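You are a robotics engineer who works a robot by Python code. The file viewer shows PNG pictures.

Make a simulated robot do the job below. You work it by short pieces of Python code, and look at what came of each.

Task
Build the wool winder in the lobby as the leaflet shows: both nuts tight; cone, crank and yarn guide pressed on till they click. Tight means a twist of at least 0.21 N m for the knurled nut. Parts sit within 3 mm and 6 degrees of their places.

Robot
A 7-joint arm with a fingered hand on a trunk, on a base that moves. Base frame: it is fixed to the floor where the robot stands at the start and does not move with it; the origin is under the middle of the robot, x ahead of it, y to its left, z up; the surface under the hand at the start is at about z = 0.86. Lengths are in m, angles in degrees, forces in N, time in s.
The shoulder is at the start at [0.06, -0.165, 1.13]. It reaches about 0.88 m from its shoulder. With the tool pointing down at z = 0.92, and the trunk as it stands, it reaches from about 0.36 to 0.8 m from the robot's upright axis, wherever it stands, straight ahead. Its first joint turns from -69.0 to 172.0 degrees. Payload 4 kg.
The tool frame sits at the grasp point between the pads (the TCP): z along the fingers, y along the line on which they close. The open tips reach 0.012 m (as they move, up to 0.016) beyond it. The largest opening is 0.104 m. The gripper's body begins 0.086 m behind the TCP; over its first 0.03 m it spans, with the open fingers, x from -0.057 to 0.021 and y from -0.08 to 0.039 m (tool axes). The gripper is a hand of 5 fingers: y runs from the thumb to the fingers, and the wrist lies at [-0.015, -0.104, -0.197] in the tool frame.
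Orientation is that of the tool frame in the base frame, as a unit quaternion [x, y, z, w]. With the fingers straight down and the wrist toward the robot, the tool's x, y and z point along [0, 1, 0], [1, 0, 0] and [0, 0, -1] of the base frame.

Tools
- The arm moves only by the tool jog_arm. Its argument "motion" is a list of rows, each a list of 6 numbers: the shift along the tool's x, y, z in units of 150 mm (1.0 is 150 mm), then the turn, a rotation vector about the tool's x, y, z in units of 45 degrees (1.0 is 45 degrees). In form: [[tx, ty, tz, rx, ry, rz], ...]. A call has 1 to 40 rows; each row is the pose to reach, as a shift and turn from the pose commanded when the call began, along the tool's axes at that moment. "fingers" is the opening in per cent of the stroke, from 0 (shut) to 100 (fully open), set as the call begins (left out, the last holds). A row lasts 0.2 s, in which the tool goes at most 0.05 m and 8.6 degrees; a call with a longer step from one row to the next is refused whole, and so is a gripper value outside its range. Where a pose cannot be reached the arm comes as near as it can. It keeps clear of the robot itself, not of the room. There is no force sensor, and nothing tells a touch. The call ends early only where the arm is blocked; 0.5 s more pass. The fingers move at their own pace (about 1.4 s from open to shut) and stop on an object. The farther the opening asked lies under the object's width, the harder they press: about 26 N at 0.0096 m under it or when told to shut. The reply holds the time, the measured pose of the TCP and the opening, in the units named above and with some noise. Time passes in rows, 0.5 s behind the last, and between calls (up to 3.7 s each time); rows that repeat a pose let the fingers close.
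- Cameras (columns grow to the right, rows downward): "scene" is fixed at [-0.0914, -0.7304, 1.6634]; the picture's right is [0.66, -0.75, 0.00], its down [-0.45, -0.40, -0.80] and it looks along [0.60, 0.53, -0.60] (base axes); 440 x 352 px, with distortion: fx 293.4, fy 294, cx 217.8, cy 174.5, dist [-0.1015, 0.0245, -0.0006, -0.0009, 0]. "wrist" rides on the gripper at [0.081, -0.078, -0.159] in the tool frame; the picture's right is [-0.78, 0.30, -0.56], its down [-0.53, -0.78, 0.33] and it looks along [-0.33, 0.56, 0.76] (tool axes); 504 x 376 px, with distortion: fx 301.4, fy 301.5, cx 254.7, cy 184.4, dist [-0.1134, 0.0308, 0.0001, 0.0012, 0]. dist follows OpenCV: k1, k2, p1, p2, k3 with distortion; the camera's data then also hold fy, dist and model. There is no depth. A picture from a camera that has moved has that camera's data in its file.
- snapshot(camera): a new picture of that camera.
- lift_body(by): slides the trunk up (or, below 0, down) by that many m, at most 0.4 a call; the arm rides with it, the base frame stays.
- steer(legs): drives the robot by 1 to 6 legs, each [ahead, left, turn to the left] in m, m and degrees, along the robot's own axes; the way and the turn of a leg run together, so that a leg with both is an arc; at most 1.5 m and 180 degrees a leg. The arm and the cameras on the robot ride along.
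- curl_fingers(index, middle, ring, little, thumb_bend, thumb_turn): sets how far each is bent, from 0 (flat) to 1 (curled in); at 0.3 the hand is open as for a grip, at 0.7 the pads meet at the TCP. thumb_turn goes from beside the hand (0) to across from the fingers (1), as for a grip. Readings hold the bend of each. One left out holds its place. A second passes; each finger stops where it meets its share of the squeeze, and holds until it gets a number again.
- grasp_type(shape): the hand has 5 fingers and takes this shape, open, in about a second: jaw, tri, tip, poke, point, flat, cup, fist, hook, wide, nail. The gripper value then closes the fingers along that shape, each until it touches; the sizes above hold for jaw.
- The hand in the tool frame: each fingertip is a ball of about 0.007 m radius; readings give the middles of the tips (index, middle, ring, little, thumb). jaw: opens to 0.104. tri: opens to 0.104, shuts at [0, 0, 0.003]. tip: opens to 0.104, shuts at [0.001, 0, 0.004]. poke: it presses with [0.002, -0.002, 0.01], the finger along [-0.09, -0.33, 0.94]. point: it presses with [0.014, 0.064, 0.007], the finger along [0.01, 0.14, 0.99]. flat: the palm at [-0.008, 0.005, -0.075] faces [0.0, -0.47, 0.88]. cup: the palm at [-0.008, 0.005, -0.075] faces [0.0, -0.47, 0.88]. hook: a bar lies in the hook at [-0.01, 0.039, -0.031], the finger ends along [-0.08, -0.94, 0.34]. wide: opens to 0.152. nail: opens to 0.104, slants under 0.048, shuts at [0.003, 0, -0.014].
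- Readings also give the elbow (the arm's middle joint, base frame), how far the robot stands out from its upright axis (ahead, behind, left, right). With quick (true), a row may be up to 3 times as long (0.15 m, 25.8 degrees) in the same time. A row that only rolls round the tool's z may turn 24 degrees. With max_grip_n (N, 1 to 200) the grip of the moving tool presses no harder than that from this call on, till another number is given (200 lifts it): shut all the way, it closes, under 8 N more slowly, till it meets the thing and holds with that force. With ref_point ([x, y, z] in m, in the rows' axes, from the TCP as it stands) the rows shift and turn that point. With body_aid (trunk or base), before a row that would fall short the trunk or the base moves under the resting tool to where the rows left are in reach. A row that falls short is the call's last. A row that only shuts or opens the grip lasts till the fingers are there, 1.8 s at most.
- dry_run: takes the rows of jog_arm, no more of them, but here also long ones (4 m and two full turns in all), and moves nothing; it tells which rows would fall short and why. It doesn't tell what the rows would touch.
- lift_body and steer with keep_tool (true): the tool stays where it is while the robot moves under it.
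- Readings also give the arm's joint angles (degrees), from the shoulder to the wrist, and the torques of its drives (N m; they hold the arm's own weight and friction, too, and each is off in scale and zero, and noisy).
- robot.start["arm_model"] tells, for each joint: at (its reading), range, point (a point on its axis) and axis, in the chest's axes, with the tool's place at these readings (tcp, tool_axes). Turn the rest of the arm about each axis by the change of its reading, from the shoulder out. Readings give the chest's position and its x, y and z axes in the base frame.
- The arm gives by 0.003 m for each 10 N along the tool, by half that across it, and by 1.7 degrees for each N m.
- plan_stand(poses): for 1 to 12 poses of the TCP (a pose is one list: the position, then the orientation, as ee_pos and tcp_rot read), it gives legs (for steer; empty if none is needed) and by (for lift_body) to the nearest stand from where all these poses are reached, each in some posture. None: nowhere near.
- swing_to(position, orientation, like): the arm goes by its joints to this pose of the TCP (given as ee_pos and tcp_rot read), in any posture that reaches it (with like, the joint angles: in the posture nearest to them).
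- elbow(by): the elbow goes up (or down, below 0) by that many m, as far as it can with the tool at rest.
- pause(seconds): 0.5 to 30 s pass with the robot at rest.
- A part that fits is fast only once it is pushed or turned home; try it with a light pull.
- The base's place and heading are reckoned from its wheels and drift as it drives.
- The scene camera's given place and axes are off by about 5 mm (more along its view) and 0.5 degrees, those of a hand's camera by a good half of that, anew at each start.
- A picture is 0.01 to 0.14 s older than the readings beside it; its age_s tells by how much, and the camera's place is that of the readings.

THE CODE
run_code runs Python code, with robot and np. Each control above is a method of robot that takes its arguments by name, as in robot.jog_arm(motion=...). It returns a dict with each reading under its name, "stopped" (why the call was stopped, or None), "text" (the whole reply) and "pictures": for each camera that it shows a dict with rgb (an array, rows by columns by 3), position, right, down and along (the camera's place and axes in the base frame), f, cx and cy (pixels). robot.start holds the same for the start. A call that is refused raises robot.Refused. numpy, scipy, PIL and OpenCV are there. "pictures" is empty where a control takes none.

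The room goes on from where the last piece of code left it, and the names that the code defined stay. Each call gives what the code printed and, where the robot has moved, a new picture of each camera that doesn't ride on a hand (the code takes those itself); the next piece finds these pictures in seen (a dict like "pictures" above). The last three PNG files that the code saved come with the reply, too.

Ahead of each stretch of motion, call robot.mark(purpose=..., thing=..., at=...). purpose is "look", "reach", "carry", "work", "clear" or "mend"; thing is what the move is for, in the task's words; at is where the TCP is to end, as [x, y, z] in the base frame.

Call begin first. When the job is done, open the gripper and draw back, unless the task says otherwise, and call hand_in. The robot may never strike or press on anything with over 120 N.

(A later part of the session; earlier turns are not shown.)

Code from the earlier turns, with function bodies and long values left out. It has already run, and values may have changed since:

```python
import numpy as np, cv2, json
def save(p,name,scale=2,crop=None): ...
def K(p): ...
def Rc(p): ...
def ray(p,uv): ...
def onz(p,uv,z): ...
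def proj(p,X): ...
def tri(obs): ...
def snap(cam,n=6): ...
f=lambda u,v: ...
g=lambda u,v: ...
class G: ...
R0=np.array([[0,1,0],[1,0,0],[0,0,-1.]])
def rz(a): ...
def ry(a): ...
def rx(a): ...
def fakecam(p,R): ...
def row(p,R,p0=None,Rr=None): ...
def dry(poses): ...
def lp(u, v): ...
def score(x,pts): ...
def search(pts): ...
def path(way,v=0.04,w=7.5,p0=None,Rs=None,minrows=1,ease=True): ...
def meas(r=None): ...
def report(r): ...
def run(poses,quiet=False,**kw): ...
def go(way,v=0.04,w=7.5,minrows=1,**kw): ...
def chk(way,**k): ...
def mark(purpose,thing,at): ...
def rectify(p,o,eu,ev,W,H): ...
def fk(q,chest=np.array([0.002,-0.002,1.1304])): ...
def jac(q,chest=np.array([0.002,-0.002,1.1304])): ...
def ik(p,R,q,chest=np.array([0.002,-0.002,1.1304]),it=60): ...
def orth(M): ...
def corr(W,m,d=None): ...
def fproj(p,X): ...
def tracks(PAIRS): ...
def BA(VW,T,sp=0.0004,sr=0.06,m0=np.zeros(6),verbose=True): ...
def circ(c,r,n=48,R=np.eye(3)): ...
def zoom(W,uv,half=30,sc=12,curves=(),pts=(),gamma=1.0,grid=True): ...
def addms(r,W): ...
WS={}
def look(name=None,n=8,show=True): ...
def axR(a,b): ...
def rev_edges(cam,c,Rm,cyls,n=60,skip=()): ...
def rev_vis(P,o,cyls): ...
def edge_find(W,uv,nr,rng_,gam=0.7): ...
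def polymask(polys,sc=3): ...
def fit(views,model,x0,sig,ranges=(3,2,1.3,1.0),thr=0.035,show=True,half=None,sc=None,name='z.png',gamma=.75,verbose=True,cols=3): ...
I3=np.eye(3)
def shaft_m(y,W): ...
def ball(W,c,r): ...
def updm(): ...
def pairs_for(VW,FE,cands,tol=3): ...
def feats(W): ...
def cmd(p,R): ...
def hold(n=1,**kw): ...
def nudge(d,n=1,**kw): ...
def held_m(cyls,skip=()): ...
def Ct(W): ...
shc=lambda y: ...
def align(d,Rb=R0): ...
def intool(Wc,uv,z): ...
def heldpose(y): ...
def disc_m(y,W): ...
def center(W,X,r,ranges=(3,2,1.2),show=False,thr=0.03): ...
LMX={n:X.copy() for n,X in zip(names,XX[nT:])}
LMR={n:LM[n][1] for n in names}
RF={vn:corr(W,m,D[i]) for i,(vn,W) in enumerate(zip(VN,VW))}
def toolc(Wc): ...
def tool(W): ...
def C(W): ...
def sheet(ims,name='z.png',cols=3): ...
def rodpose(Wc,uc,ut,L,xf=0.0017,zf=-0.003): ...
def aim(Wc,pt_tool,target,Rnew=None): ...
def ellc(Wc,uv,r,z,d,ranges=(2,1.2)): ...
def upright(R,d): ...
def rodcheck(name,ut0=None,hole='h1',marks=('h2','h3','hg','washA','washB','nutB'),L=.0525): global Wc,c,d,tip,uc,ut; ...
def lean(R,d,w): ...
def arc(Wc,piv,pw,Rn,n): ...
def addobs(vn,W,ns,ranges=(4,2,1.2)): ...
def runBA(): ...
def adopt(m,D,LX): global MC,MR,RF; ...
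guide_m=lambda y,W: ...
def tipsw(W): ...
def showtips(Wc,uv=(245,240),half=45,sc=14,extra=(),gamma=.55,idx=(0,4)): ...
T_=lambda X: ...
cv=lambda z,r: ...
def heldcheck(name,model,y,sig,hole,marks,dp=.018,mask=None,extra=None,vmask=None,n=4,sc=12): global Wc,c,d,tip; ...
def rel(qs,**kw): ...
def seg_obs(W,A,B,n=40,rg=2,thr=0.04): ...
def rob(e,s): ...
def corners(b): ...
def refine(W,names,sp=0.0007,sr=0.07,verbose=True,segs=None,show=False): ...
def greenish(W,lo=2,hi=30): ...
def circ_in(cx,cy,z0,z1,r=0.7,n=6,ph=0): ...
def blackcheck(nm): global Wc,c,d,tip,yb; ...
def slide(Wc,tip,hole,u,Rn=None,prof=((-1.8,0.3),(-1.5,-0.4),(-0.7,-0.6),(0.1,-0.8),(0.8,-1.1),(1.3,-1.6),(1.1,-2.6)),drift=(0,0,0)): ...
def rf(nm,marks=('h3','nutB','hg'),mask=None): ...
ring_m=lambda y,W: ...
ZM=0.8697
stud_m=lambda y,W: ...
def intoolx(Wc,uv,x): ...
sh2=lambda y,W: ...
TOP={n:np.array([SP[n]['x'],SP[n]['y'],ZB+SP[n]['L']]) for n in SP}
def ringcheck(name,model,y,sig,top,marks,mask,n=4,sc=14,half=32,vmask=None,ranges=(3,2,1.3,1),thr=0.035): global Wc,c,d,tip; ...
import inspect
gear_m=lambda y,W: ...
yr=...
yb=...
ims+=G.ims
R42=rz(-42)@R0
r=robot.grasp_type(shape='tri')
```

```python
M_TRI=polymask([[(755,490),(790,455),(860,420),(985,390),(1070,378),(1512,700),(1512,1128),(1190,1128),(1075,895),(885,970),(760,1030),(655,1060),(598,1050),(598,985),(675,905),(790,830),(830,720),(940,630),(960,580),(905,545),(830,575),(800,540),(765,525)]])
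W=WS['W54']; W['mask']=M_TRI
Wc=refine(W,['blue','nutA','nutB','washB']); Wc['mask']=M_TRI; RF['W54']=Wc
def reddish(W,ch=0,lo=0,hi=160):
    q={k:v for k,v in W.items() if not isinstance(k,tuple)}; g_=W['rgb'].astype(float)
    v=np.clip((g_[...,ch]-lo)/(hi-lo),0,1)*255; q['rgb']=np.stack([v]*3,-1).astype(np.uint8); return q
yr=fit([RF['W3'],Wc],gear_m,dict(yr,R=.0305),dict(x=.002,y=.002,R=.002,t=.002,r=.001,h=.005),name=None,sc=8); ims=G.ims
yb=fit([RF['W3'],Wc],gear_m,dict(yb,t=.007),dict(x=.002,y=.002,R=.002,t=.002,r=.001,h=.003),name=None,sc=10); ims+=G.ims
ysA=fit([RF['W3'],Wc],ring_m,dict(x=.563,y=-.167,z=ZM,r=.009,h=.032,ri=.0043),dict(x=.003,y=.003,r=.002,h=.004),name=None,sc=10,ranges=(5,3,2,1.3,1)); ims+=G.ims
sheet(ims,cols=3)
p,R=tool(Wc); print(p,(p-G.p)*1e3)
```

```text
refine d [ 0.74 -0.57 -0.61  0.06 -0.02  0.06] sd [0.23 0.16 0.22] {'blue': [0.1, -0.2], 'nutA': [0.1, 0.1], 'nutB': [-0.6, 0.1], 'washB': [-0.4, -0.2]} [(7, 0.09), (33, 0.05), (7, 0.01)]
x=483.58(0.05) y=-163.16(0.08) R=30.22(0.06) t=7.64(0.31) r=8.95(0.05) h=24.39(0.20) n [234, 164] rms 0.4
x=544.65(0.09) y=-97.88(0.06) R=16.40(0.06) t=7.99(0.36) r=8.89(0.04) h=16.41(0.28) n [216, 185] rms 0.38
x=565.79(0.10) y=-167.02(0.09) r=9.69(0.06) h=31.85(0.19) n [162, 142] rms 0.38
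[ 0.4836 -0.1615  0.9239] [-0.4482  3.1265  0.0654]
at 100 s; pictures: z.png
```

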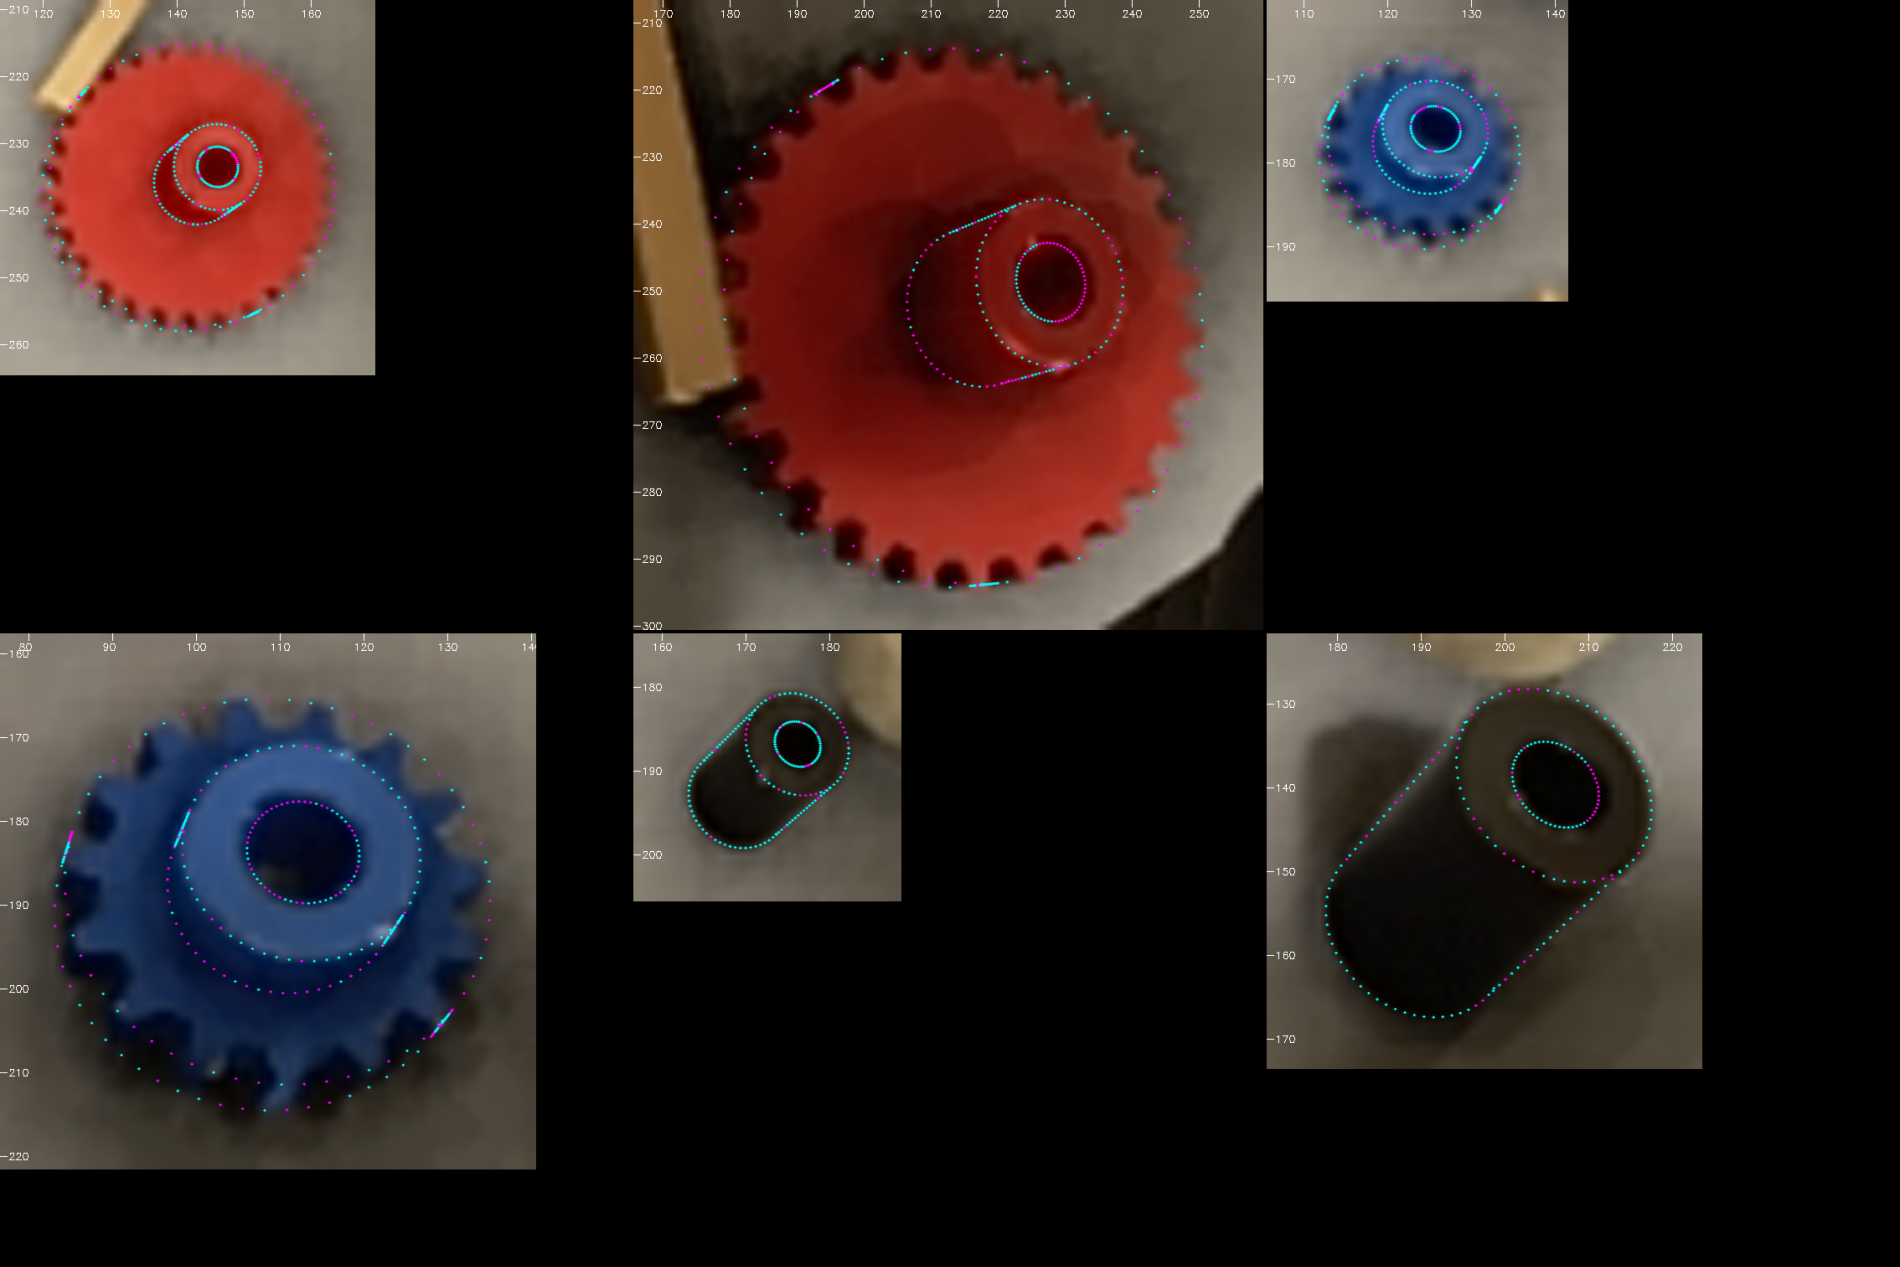

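```python
LMX['spA']=np.array([0.5658,-0.167,0.902]); LMR['spA']=0.0043
gp=np.array([0,0.0008,0.004]); tg=np.array([0.4836,-0.1632,0.8875])
dr=np.array([0.1,-1.0,0.7])*1e-3
mark('reach','red gear',tg+[0,0,.004])
pf,Rf=aim(Wc,gp,tg-dr,R42)
go([(pf,Rf)],v=0.008,fingers=35,max_grip_n=10)
W=look('W55',n=4,show=False); W['mask']=M_TRI; Wc=refine(W,['blue','nutA','spA']); p,R=tool(Wc)
print('hub in tool',R.T@(tg-p)*1e3, 'off',(p-G.p)*1e3); print(np.round(G.last['fingertips'],4))
sheet([showtips(Wc,(250,235),55,10,[(circ([.4836,-.1632,.8944],.009),(255,0,255))],idx=(0,1,4))])
```

```text
t 101.5 stop None pos [ 0.4818 -0.1645  0.8905] err mm [-1.6  0.3 -0.2] rot [ 0.  -0.1  0.2] gap 0.0363 q [87.0, 44.1, -114.8, 119.4, 42.6, -89.1, 127.0]
tool [ 0.4825 -0.1632  0.8912] off mm [-0.82  1.57  0.48] rot [-0.04  0.03  0.2 ]
refine d [ 0.45  0.56 -0.24  0.02  0.01 -0.01] sd [0.23 0.14 0.35] {'blue': [0.0, 0.0], 'spA': [-0.5, -0.6]} [(8, -0.0), (33, 0.06), (15, -0.01)]
hub in tool [-0.0126  0.9095  3.4201] off [-0.4191  2.1982  0.1878]
[[ 0.0084  0.0254  0.0045]
 [-0.0092  0.0241  0.0046]
 [-0.0254 -0.0064 -0.0566]
 [-0.0352 -0.0084 -0.0617]
 [-0.0001 -0.0252  0.0038]]
at 101 s; pictures: scene, z.png
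```

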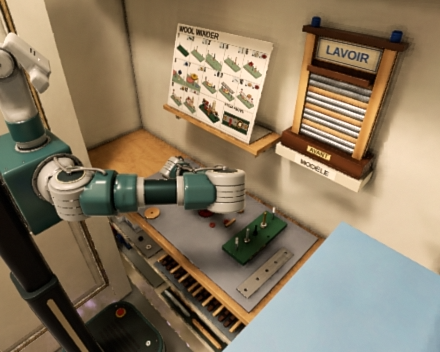

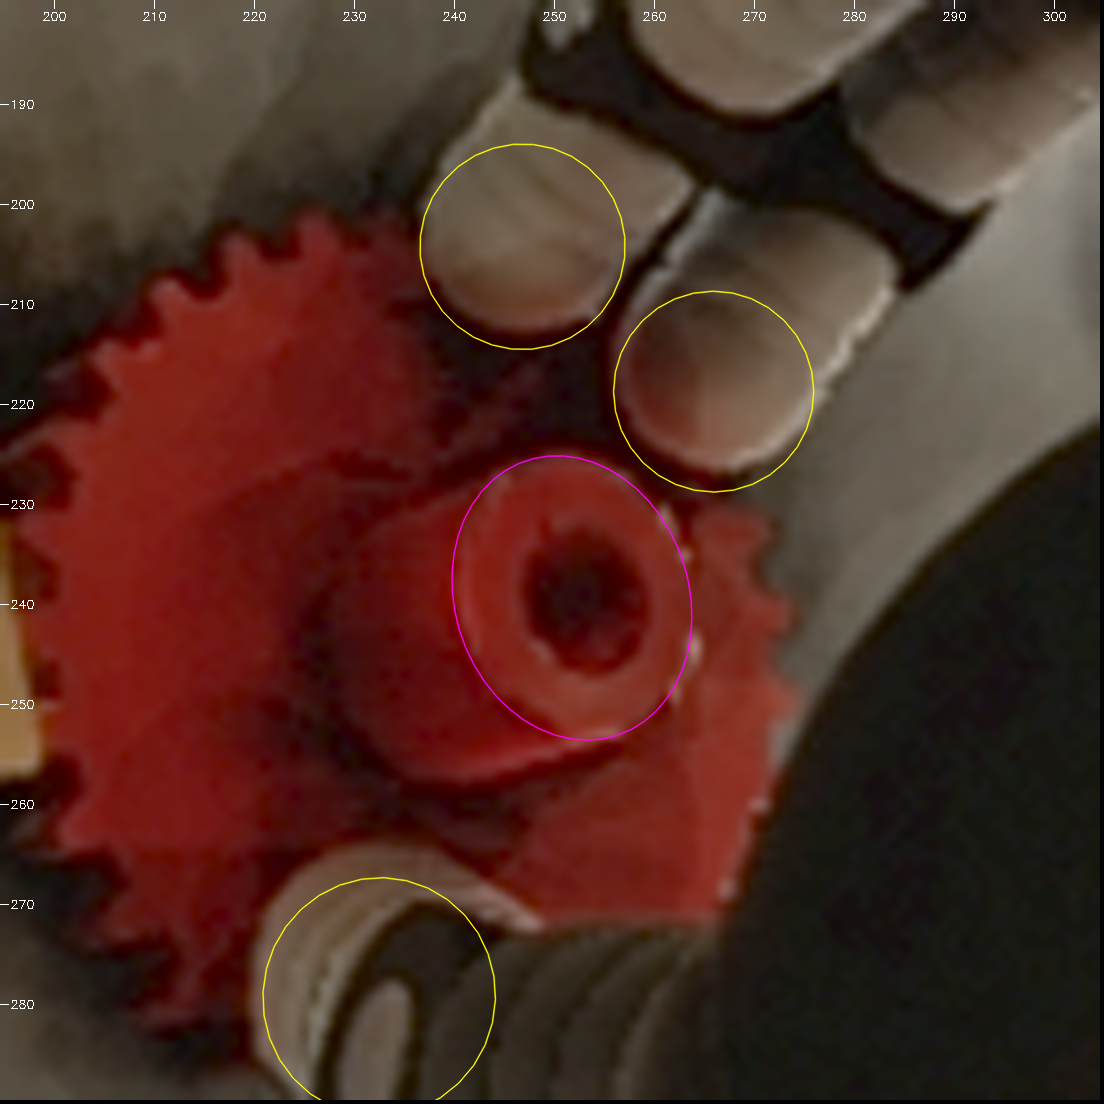

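```python
hold(1,fingers=6,max_grip_n=10); print(np.round(G.last['fingertips'],4))
mark('carry','red gear',TOP['steel']+[0,0,-0.033])
go([(G.p+[0,0,0.02],G.R)],v=0.01); print(np.round(G.last['fingertips'],4))
W=look('W56',n=4)
```

```text
t 102.8 stop None pos [ 0.4818 -0.1646  0.8905] err mm [-1.6  0.2 -0.2] rot [-0.1 -0.1  0.2] gap 0.0137 q [87.0, 44.1, -114.8, 119.4, 42.6, -89.2, 127.0]
[[ 0.0084  0.0118  0.0037]
 [-0.0087  0.012   0.0027]
 [-0.0244 -0.0068 -0.0612]
 [-0.0365 -0.0076 -0.0671]
 [ 0.0003 -0.0115  0.002 ]]
t 104.1 stop None pos [ 0.482  -0.1654  0.9114] err mm [-1.4 -0.6  0.7] rot [ 0.  -0.1  0.2] gap 0.0141 q [88.9, 45.3, -113.2, 121.0, 44.8, -90.7, 125.5]
[[ 0.0084  0.0118  0.0037]
 [-0.0087  0.012   0.0027]
 [-0.0251 -0.0044 -0.0643]
 [-0.0373 -0.0046 -0.0697]
 [ 0.0003 -0.0115  0.002 ]]
tool [ 0.482  -0.1645  0.9121] off mm [-1.33  0.28  1.35] rot [-0.18 -0.02  0.13]
at 104 s; pictures: scene, w.png
```

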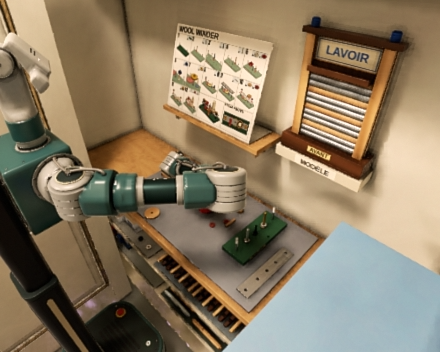

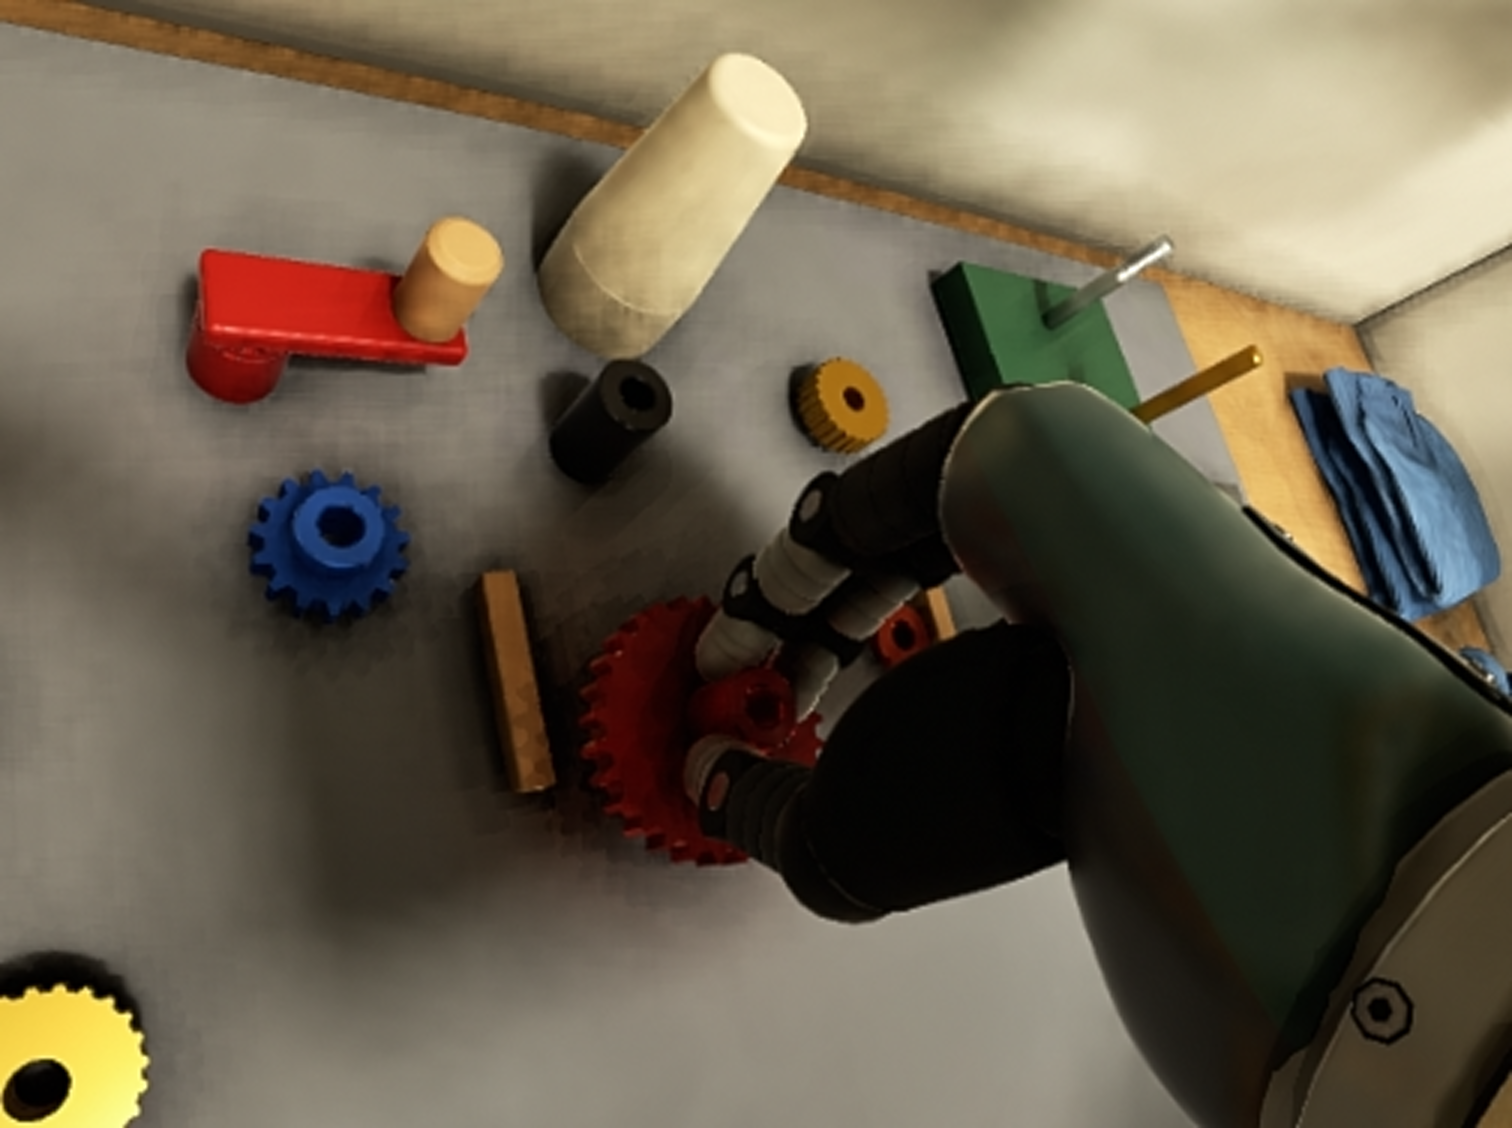

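```python
G.off=np.array([-1.0,1.8,1.2])*1e-3
T=TOP['steel']; tipg=np.array([0,0.0006,0.021])
pt=T+[0,0,0.005]-R42@tipg
go([cmd([0.480,-0.20,0.955],R42),cmd([0.470,-0.30,0.982],R42),cmd(pt+[0.001,0.012,0.007],R42),cmd(pt,R42)],v=0.04)
```

```text
t 105.9 stop None pos [ 0.4619 -0.373   0.9708] err mm [-1.7  1.6  0.2] rot [-0.  -0.3 -0.1] gap 0.014 q [98.0, 82.7, -111.3, 123.1, 45.1, -76.5, 91.7]
at 106 s; pictures: scene
```

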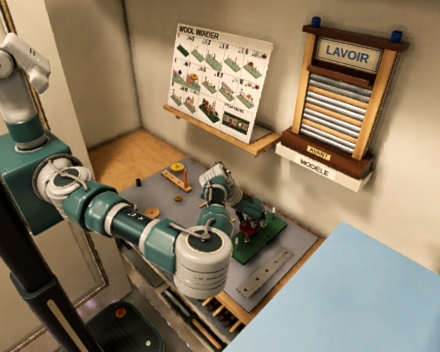

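```python
W=look('W57',n=6)
```

```text
tool [ 0.4622 -0.3741  0.9725] off mm [-1.4   0.48  1.89] rot [-0.13 -0.14 -0.02]
at 106 s; pictures: w.png
```

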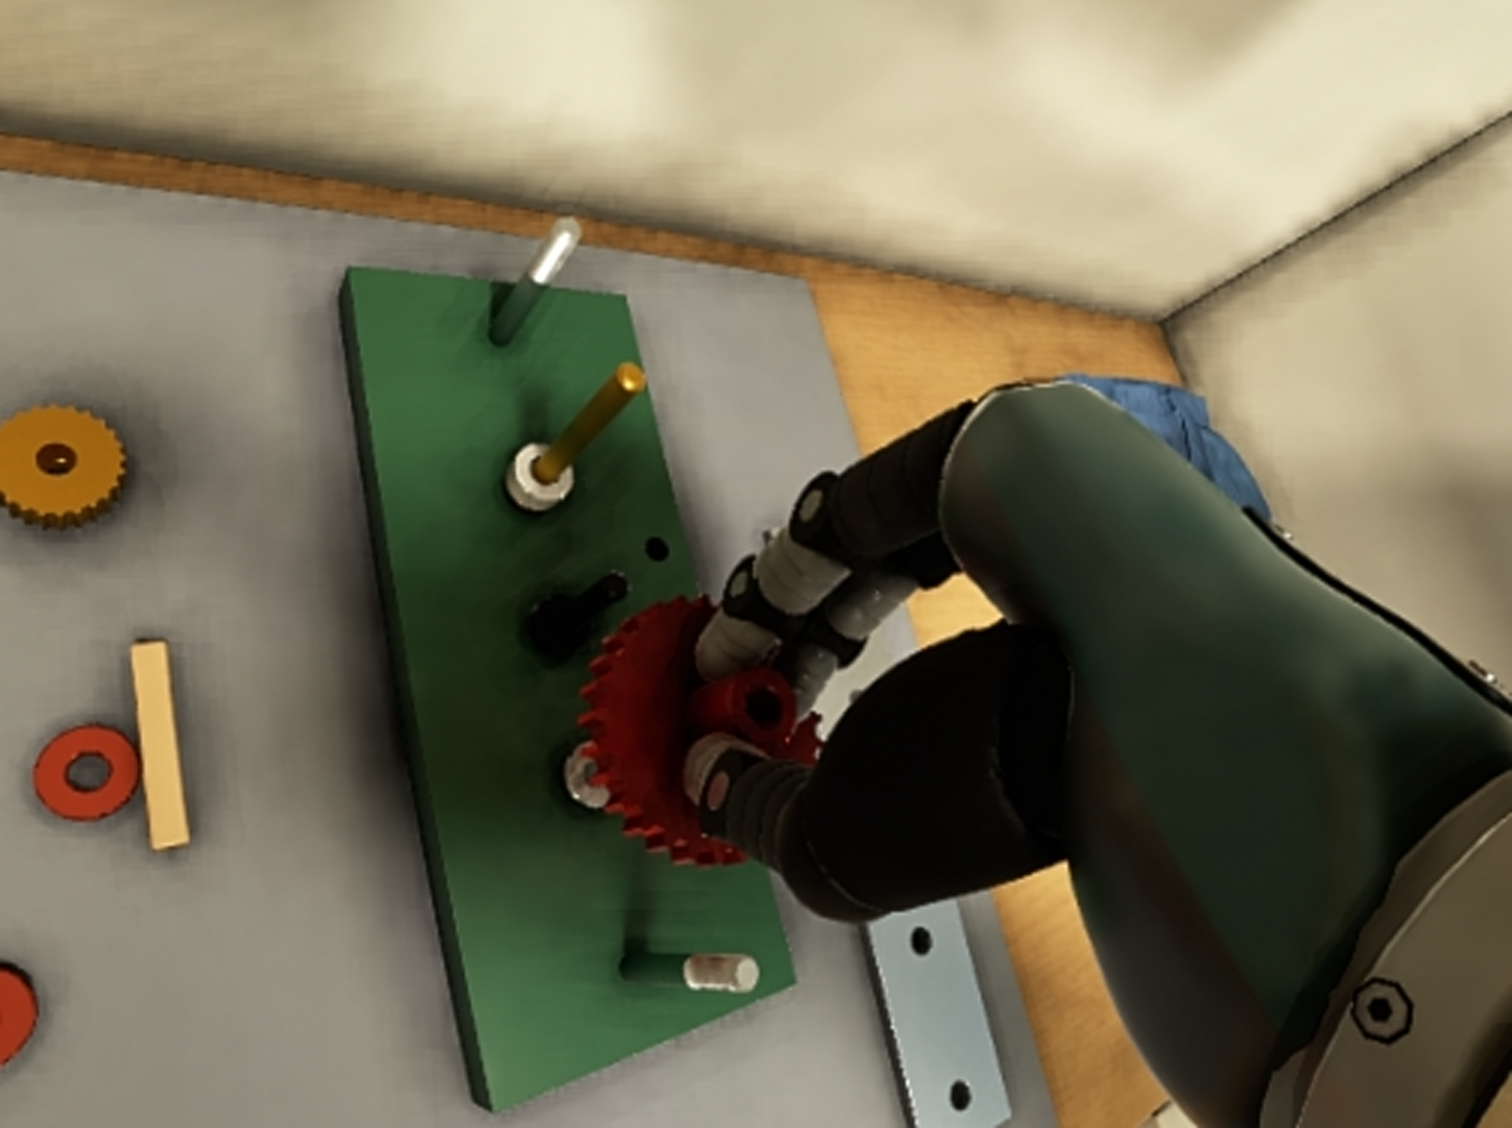

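```python
def unwrap(W,c,Rm=np.eye(3),r0=.024,r1=.035,na=1800,nr=110):
    a=np.linspace(0,2*np.pi,na,endpoint=False); r=np.linspace(r1,r0,nr)
    A,Rr=np.meshgrid(a,r); P=np.array(c)+np.c_[(Rr*np.cos(A)).ravel(),(Rr*np.sin(A)).ravel(),0*A.ravel()]@Rm.T
    uv=fproj(W,P).astype(np.float32).reshape(nr,na,2)
    return cv2.remap(W['rgb'],uv[...,0],uv[...,1],cv2.INTER_CUBIC)
W40c=C(WS['W40'])
ims=[unwrap(RF['W54'],[.4836,-.16316,.878]),unwrap(RF['W9'],[.5967,.1233,.8862]),unwrap(RF['W5'],[.5967,.1233,.8862]),unwrap(RF['W54'],[.54465,-.09788,.878],r0=.009,r1=.020)]
for im in ims:
    for k in range(0,110,10): cv2.line(im,(0,k),(12,k),(255,255,255),1)
    g=im[35:60].astype(float).mean(0).mean(1); F=np.abs(np.fft.rfft(g-g.mean())); print(np.argsort(-F[8:60])[:3]+8)
sheet([(255*(i/255.)**.6).astype(np.uint8) for i in ims],cols=1)
```

```text
[29 30 27]
[29 58 30]
[29 30 58]
[14 15 16]
at 106 s; pictures: z.png
```

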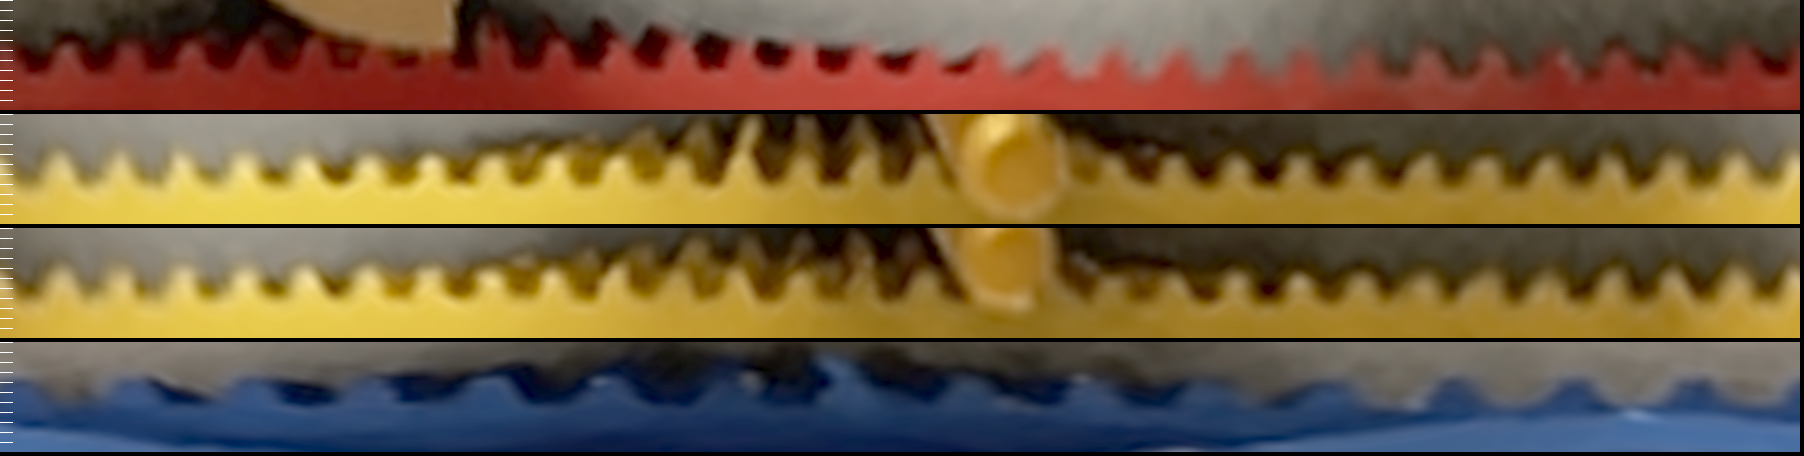

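```python
def tooth_outline(N,Rt,Rr,wt,wr,ph):
    P=[];T=[]
    for k in range(N):
        a=ph+2*np.pi*k/N; er=np.array([np.cos(a),np.sin(a),0]); et=np.array([-np.sin(a),np.cos(a),0])
        A=er*Rr-et*wr; B=er*Rt-et*wt; Cc=er*Rt+et*wt; D=er*Rr+et*wr
        a2=a+np.pi/N; E=np.array([np.cos(a2),np.sin(a2),0])*Rr; eE=np.array([-np.sin(a2),np.cos(a2),0])
        for p_,q_,ts in ((A,B,(.5,)),(B,Cc,(.5,)),(Cc,D,(.5,))):
            for t in ts: P.append(p_+(q_-p_)*t); T.append((q_-p_)/np.linalg.norm(q_-p_))
        P.append(E);T.append(eE)
    return np.array(P),np.array(T)
src=inspect.getsource(fit).replace('def fit(','def fit2(').replace("""        for c,Rm,cyls,skip in model(y,W):
            P,Tn,I,Pl,o""","""        for it in model(y,W):
            if isinstance(it,dict):
                out.append(it['P']);Ts.append(it['T']);V.append(it.get('V',np.ones(len(it['P']),bool))); continue
            c,Rm,cyls,skip=it
            P,Tn,I,Pl,o""")
exec(src)
def gear_items(y,c,Rm,W):
    P,T=tooth_outline(y['N'],y['R'],y['R']-y['dp'],y['wt'],y['wr'],y['ph']); P=P+[0,0,y['t']]
    hub=[(y['r'],y['t'],y['r'],y['h'],y['ri'])]
    o=Rm.T@(W['position']-c); V=rev_vis(P,o,hub)
    return [dict(P=c+P@Rm.T,T=T@Rm.T,V=V),(c,Rm,hub,())]
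gw=lambda y,W:gear_items(y,np.array([y['x'],y['y'],y['z']]),axR(y['a'],y['b']),W)
def gh(y,W):
    p,R=tool(W); return gear_items(y,p+R@np.array([y['x'],y['y'],y['z']]),R@np.diag([1,-1,-1.])@axR(y['a'],y['b']),W)
def phase(W,c,Rm,N,R,ch=lambda a:a[...,0]-a[...,1],mask=None,dp=.003):
    na=1800; a=np.linspace(0,2*np.pi,na,endpoint=False); P=np.array(c)+np.c_[np.cos(a),np.sin(a),0*a]*(R-dp/2)@Rm.T
    uv=fproj(W,P).astype(np.float32); g=ch(cv2.remap(W['rgb'],uv[None,:,0],uv[None,:,1],cv2.INTER_CUBIC).astype(float))[0]
    w=np.ones(na) if mask is None else (mask[np.clip(uv[:,1].round().astype(int),0,375),np.clip(uv[:,0].round().astype(int),0,503)]==0)*1.
    k=na//N; g=g-np.convolve(np.r_[g[-k:],g,g[:k]],np.ones(k)/k,'same')[k:-k]
    z=(g*w*np.exp(1j*N*a)).sum()/w.sum(); return np.angle(z)/N,abs(z)
g0=dict(x=.4836,y=-.16316,z=ZM,a=0,b=0,N=29,R=.0308,dp=.003,wt=.0006,wr=.0018,t=.008,r=.009,h=.0243,ri=.0043)
g0['ph'],q=phase(RF['W54'],[.4836,-.16316,.878],I3,29,.0308); print(g0['ph'],q)
gr=fit2([reddish(RF['W54'],0,0,200)],gw,g0,dict(x=.001,y=.001,ph=.02,R=.001,dp=.001,wt=.0005,wr=.0005,t=.001),ranges=(1.5,1.2,1),sc=12)
```

```text
-0.0032188180197040422 12.205760744657187
x=483.54(0.05) y=-163.34(0.08) ph=1.78(2.64) R=30.61(0.10) dp=2.76(0.13) wt=0.76(0.36) wr=1.96(0.36) t=7.06(0.20) n [182] rms 0.31
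at 106 s; pictures: z.png
```

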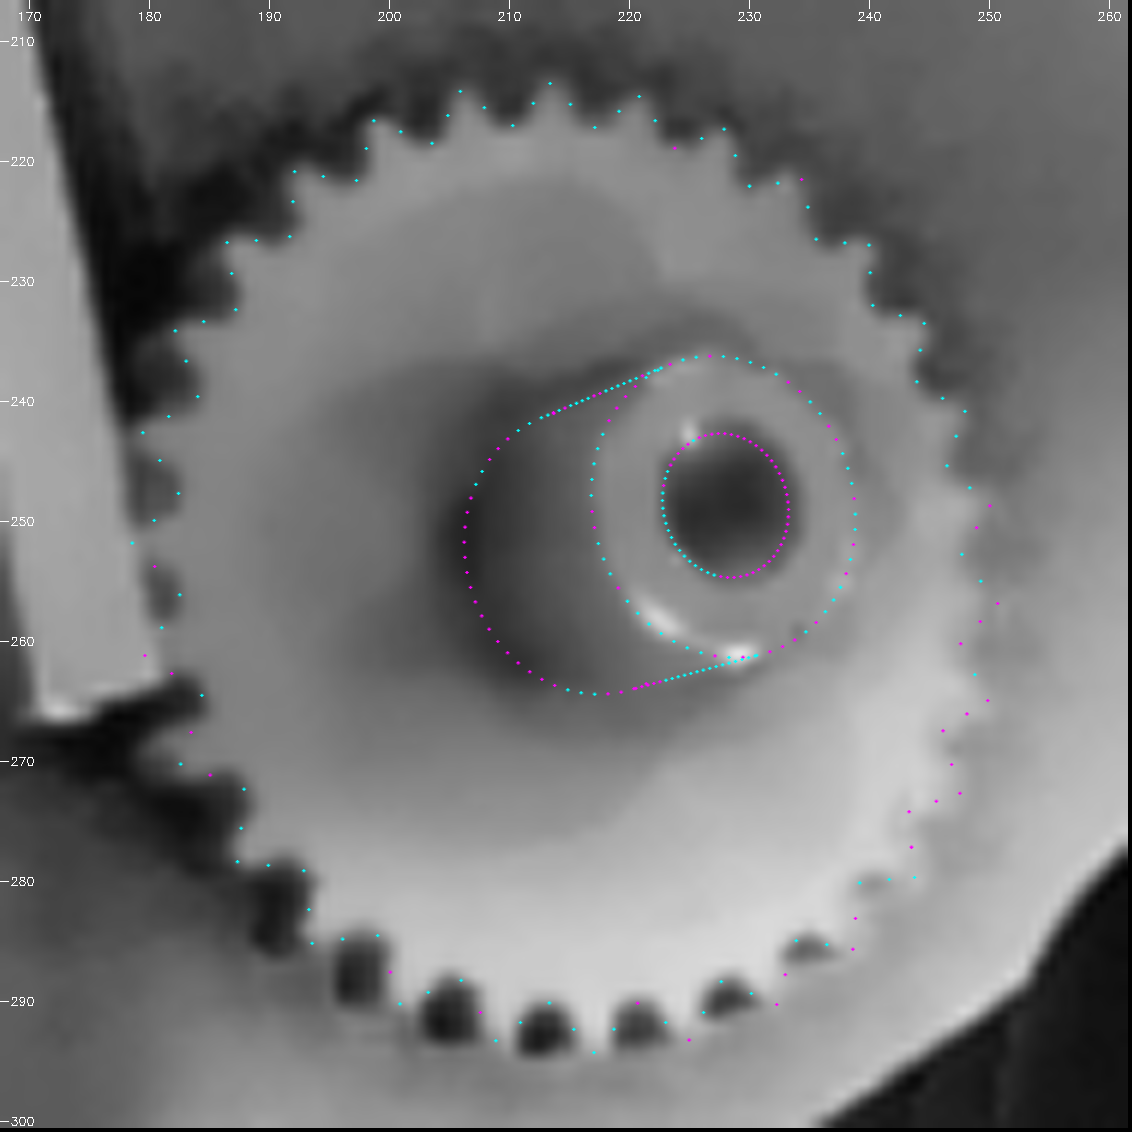

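```python
M_TRG=polymask([[(695,660),(700,635),(722,605),(730,565),(790,520),(805,478),(835,470),(975,398),(1070,378),(1512,700),(1512,1128),(1190,1128),(1075,865),(850,925),(790,895),(770,868),(700,835),(685,780),(690,745),(720,730),(815,765),(840,720),(900,660),(1000,620),(950,575),(915,595),(865,645),(830,690),(800,715),(795,680),(775,665),(715,682)]])
M_TRGv=np.maximum(M_TRG,polymask([[(570,700),(600,630),(680,590),(720,595),(830,720),(760,872),(680,870),(590,800)]]))
for k,mk in (('W56',['blue','nutA','nutB','spA']),('W57',['nutB','hg'])):
    WS[k]['mask']=M_TRGv; q=refine(WS[k],mk); q['mask']=M_TRG; RF[k]=q
Wc=RF['W57']; p,R=tool(Wc)
y0=dict(gr,x=0,y=.0006,z=.021,a=0,b=0,t=.0075)
y0['ph'],q=phase(Wc,p+R@np.array([0,.0006,.021-.0075]),R@np.diag([1,-1,-1.]),29,.0306,mask=M_TRG); print(y0['ph'],q)
SGG=dict(x=.001,y=.001,z=.0007,a=.04,b=.04,ph=.03)
yg=fit2([reddish(RF['W56'],0,0,110),reddish(Wc,0,0,110)],gh,y0,SGG,ranges=(2.5,1.5,1.2,1),sc=9)
c,d=heldpose(yg); tip=c; print('bore-top',(p+R@tip-TOP['steel'])*1e3,'dir',R@d,'off',(p-G.p)*1e3)
```

```text
refine d [ 1.04  0.61 -0.96  0.06 -0.    0.  ] sd [0.24 0.15 0.34] {'blue': [0.1, 0.0], 'nutB': [-0.4, 0.3], 'spA': [-0.1, -0.2]} [(7, 0.04), (34, 0.01), (9, 0.03)]
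refine d [-0.21  1.58  0.    0.05  0.01  0.04] sd [0.29 0.26 0.18] {'nutB': [-0.1, 0.0], 'hg': [0.0, 0.0]} [(40, -0.01), (32, 0.01), (19, -0.02), (35, -0.0)]
-0.07764722088522892 3.847471936464895
x=0.34(0.24) y=0.07(0.27) z=20.59(0.42) a=-8.78(9.00) b=-2.57(7.66) ph=-92.73(5.20) n [52, 49] rms 0.44
bore-top [-0.7037  1.013   6.001 ] dir [ 0.0096 -0.0035 -0.9999] off [-1.5656  2.1984  1.7872]
at 106 s; pictures: z.png
```

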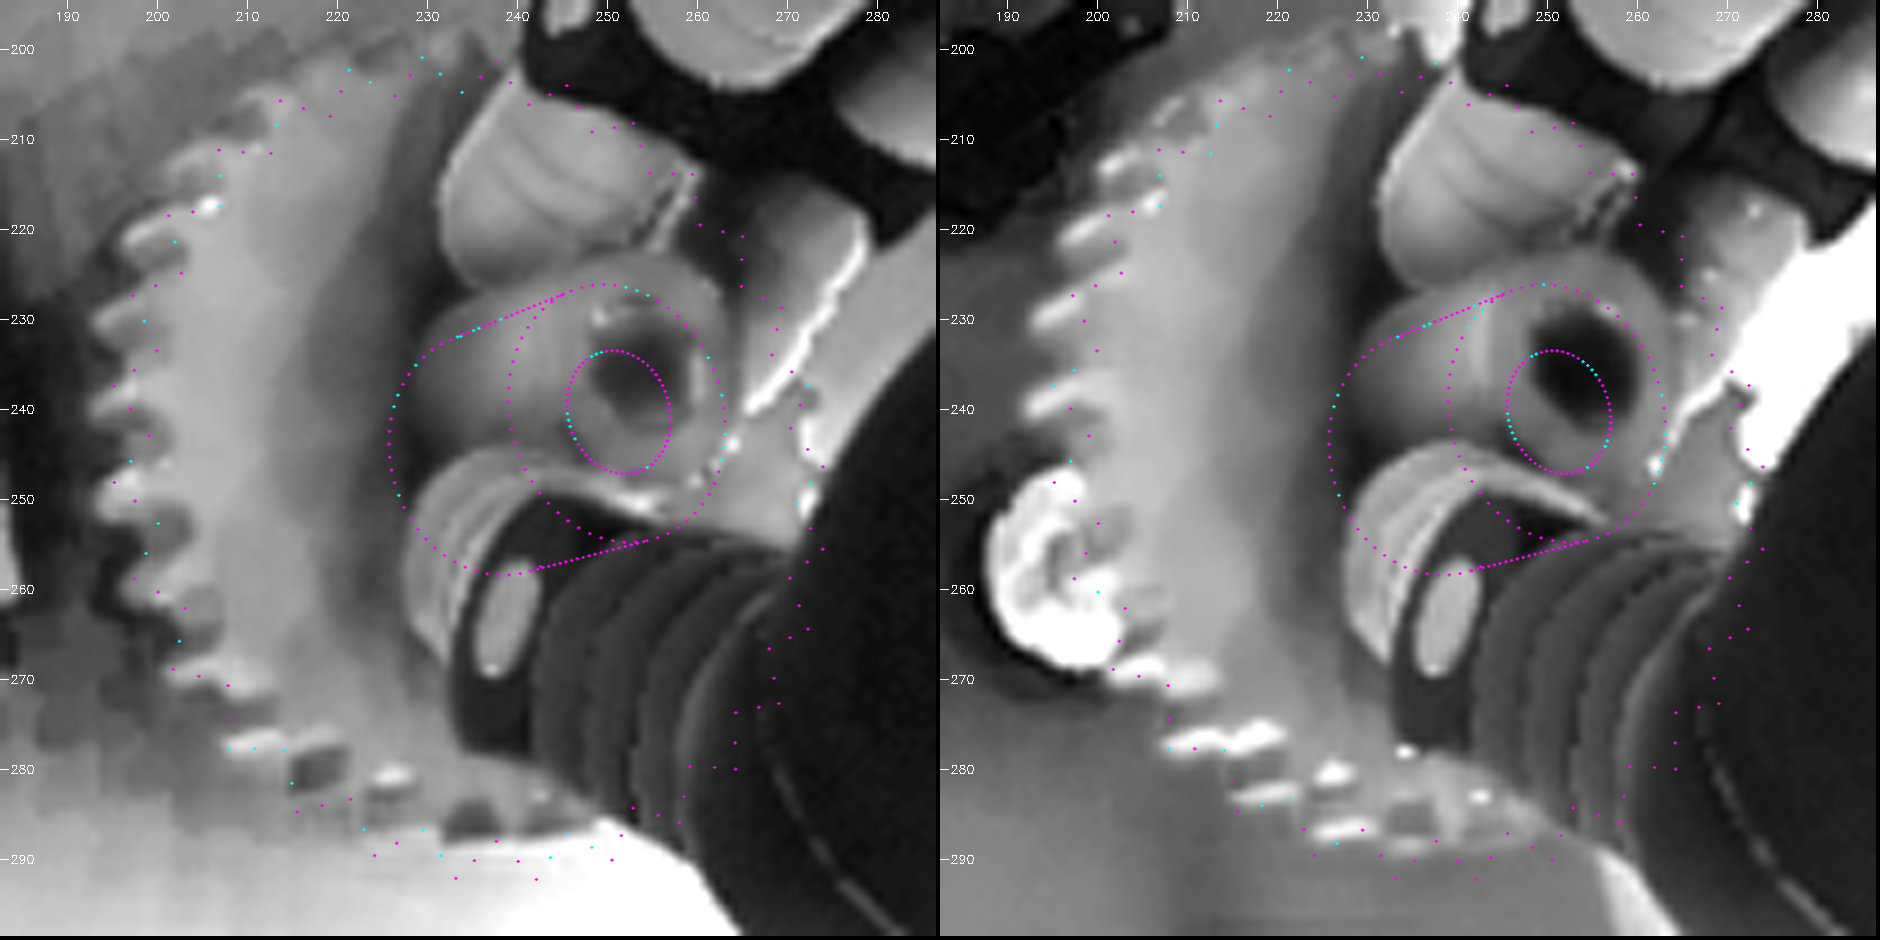

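```python
def redness(W,lo=0,hi=90):
    q={k:v for k,v in W.items() if not isinstance(k,tuple)}; g_=W['rgb'].astype(float)
    v=np.clip((g_[...,0]-g_[...,1]*0.9-lo)/(hi-lo),0,1)*255; q['rgb']=np.stack([v]*3,-1).astype(np.uint8); return q
print(intool(Wc,(253.7,236),-0.0035))
y0=dict(gr,x=0,y=.0035,z=.021,a=0,b=0,t=.0075)
y0['ph'],q=phase(Wc,p+R@np.array([0,.0035,.021-.0075]),R@np.diag([1,-1,-1.]),29,.0306,mask=M_TRG); print(y0['ph'],q)
yg=fit2([RF['W56'],Wc],gh,y0,SGG,ranges=(2.5,1.5,1.2,1),sc=9,thr=.02,gamma=.5)
c,d=heldpose(yg); tip=c; print('bore-top',(p+R@tip-TOP['steel'])*1e3,'dir',R@d,'off',(p-G.p)*1e3)
```

```text
[-0.0004  0.0034 -0.0035]
0.04141782232800144 1.9090190135499487
x=0.70(0.18) y=2.87(0.20) z=20.28(0.33) a=30.11(6.30) b=-29.62(4.88) ph=6.14(3.93) n [107, 107] rms 0.41
bore-top [ 1.6227 -0.5917  6.3079] dir [-0.0013  0.0426 -0.9991] off [-1.5656  2.1984  1.7872]
at 106 s; pictures: z.png
```

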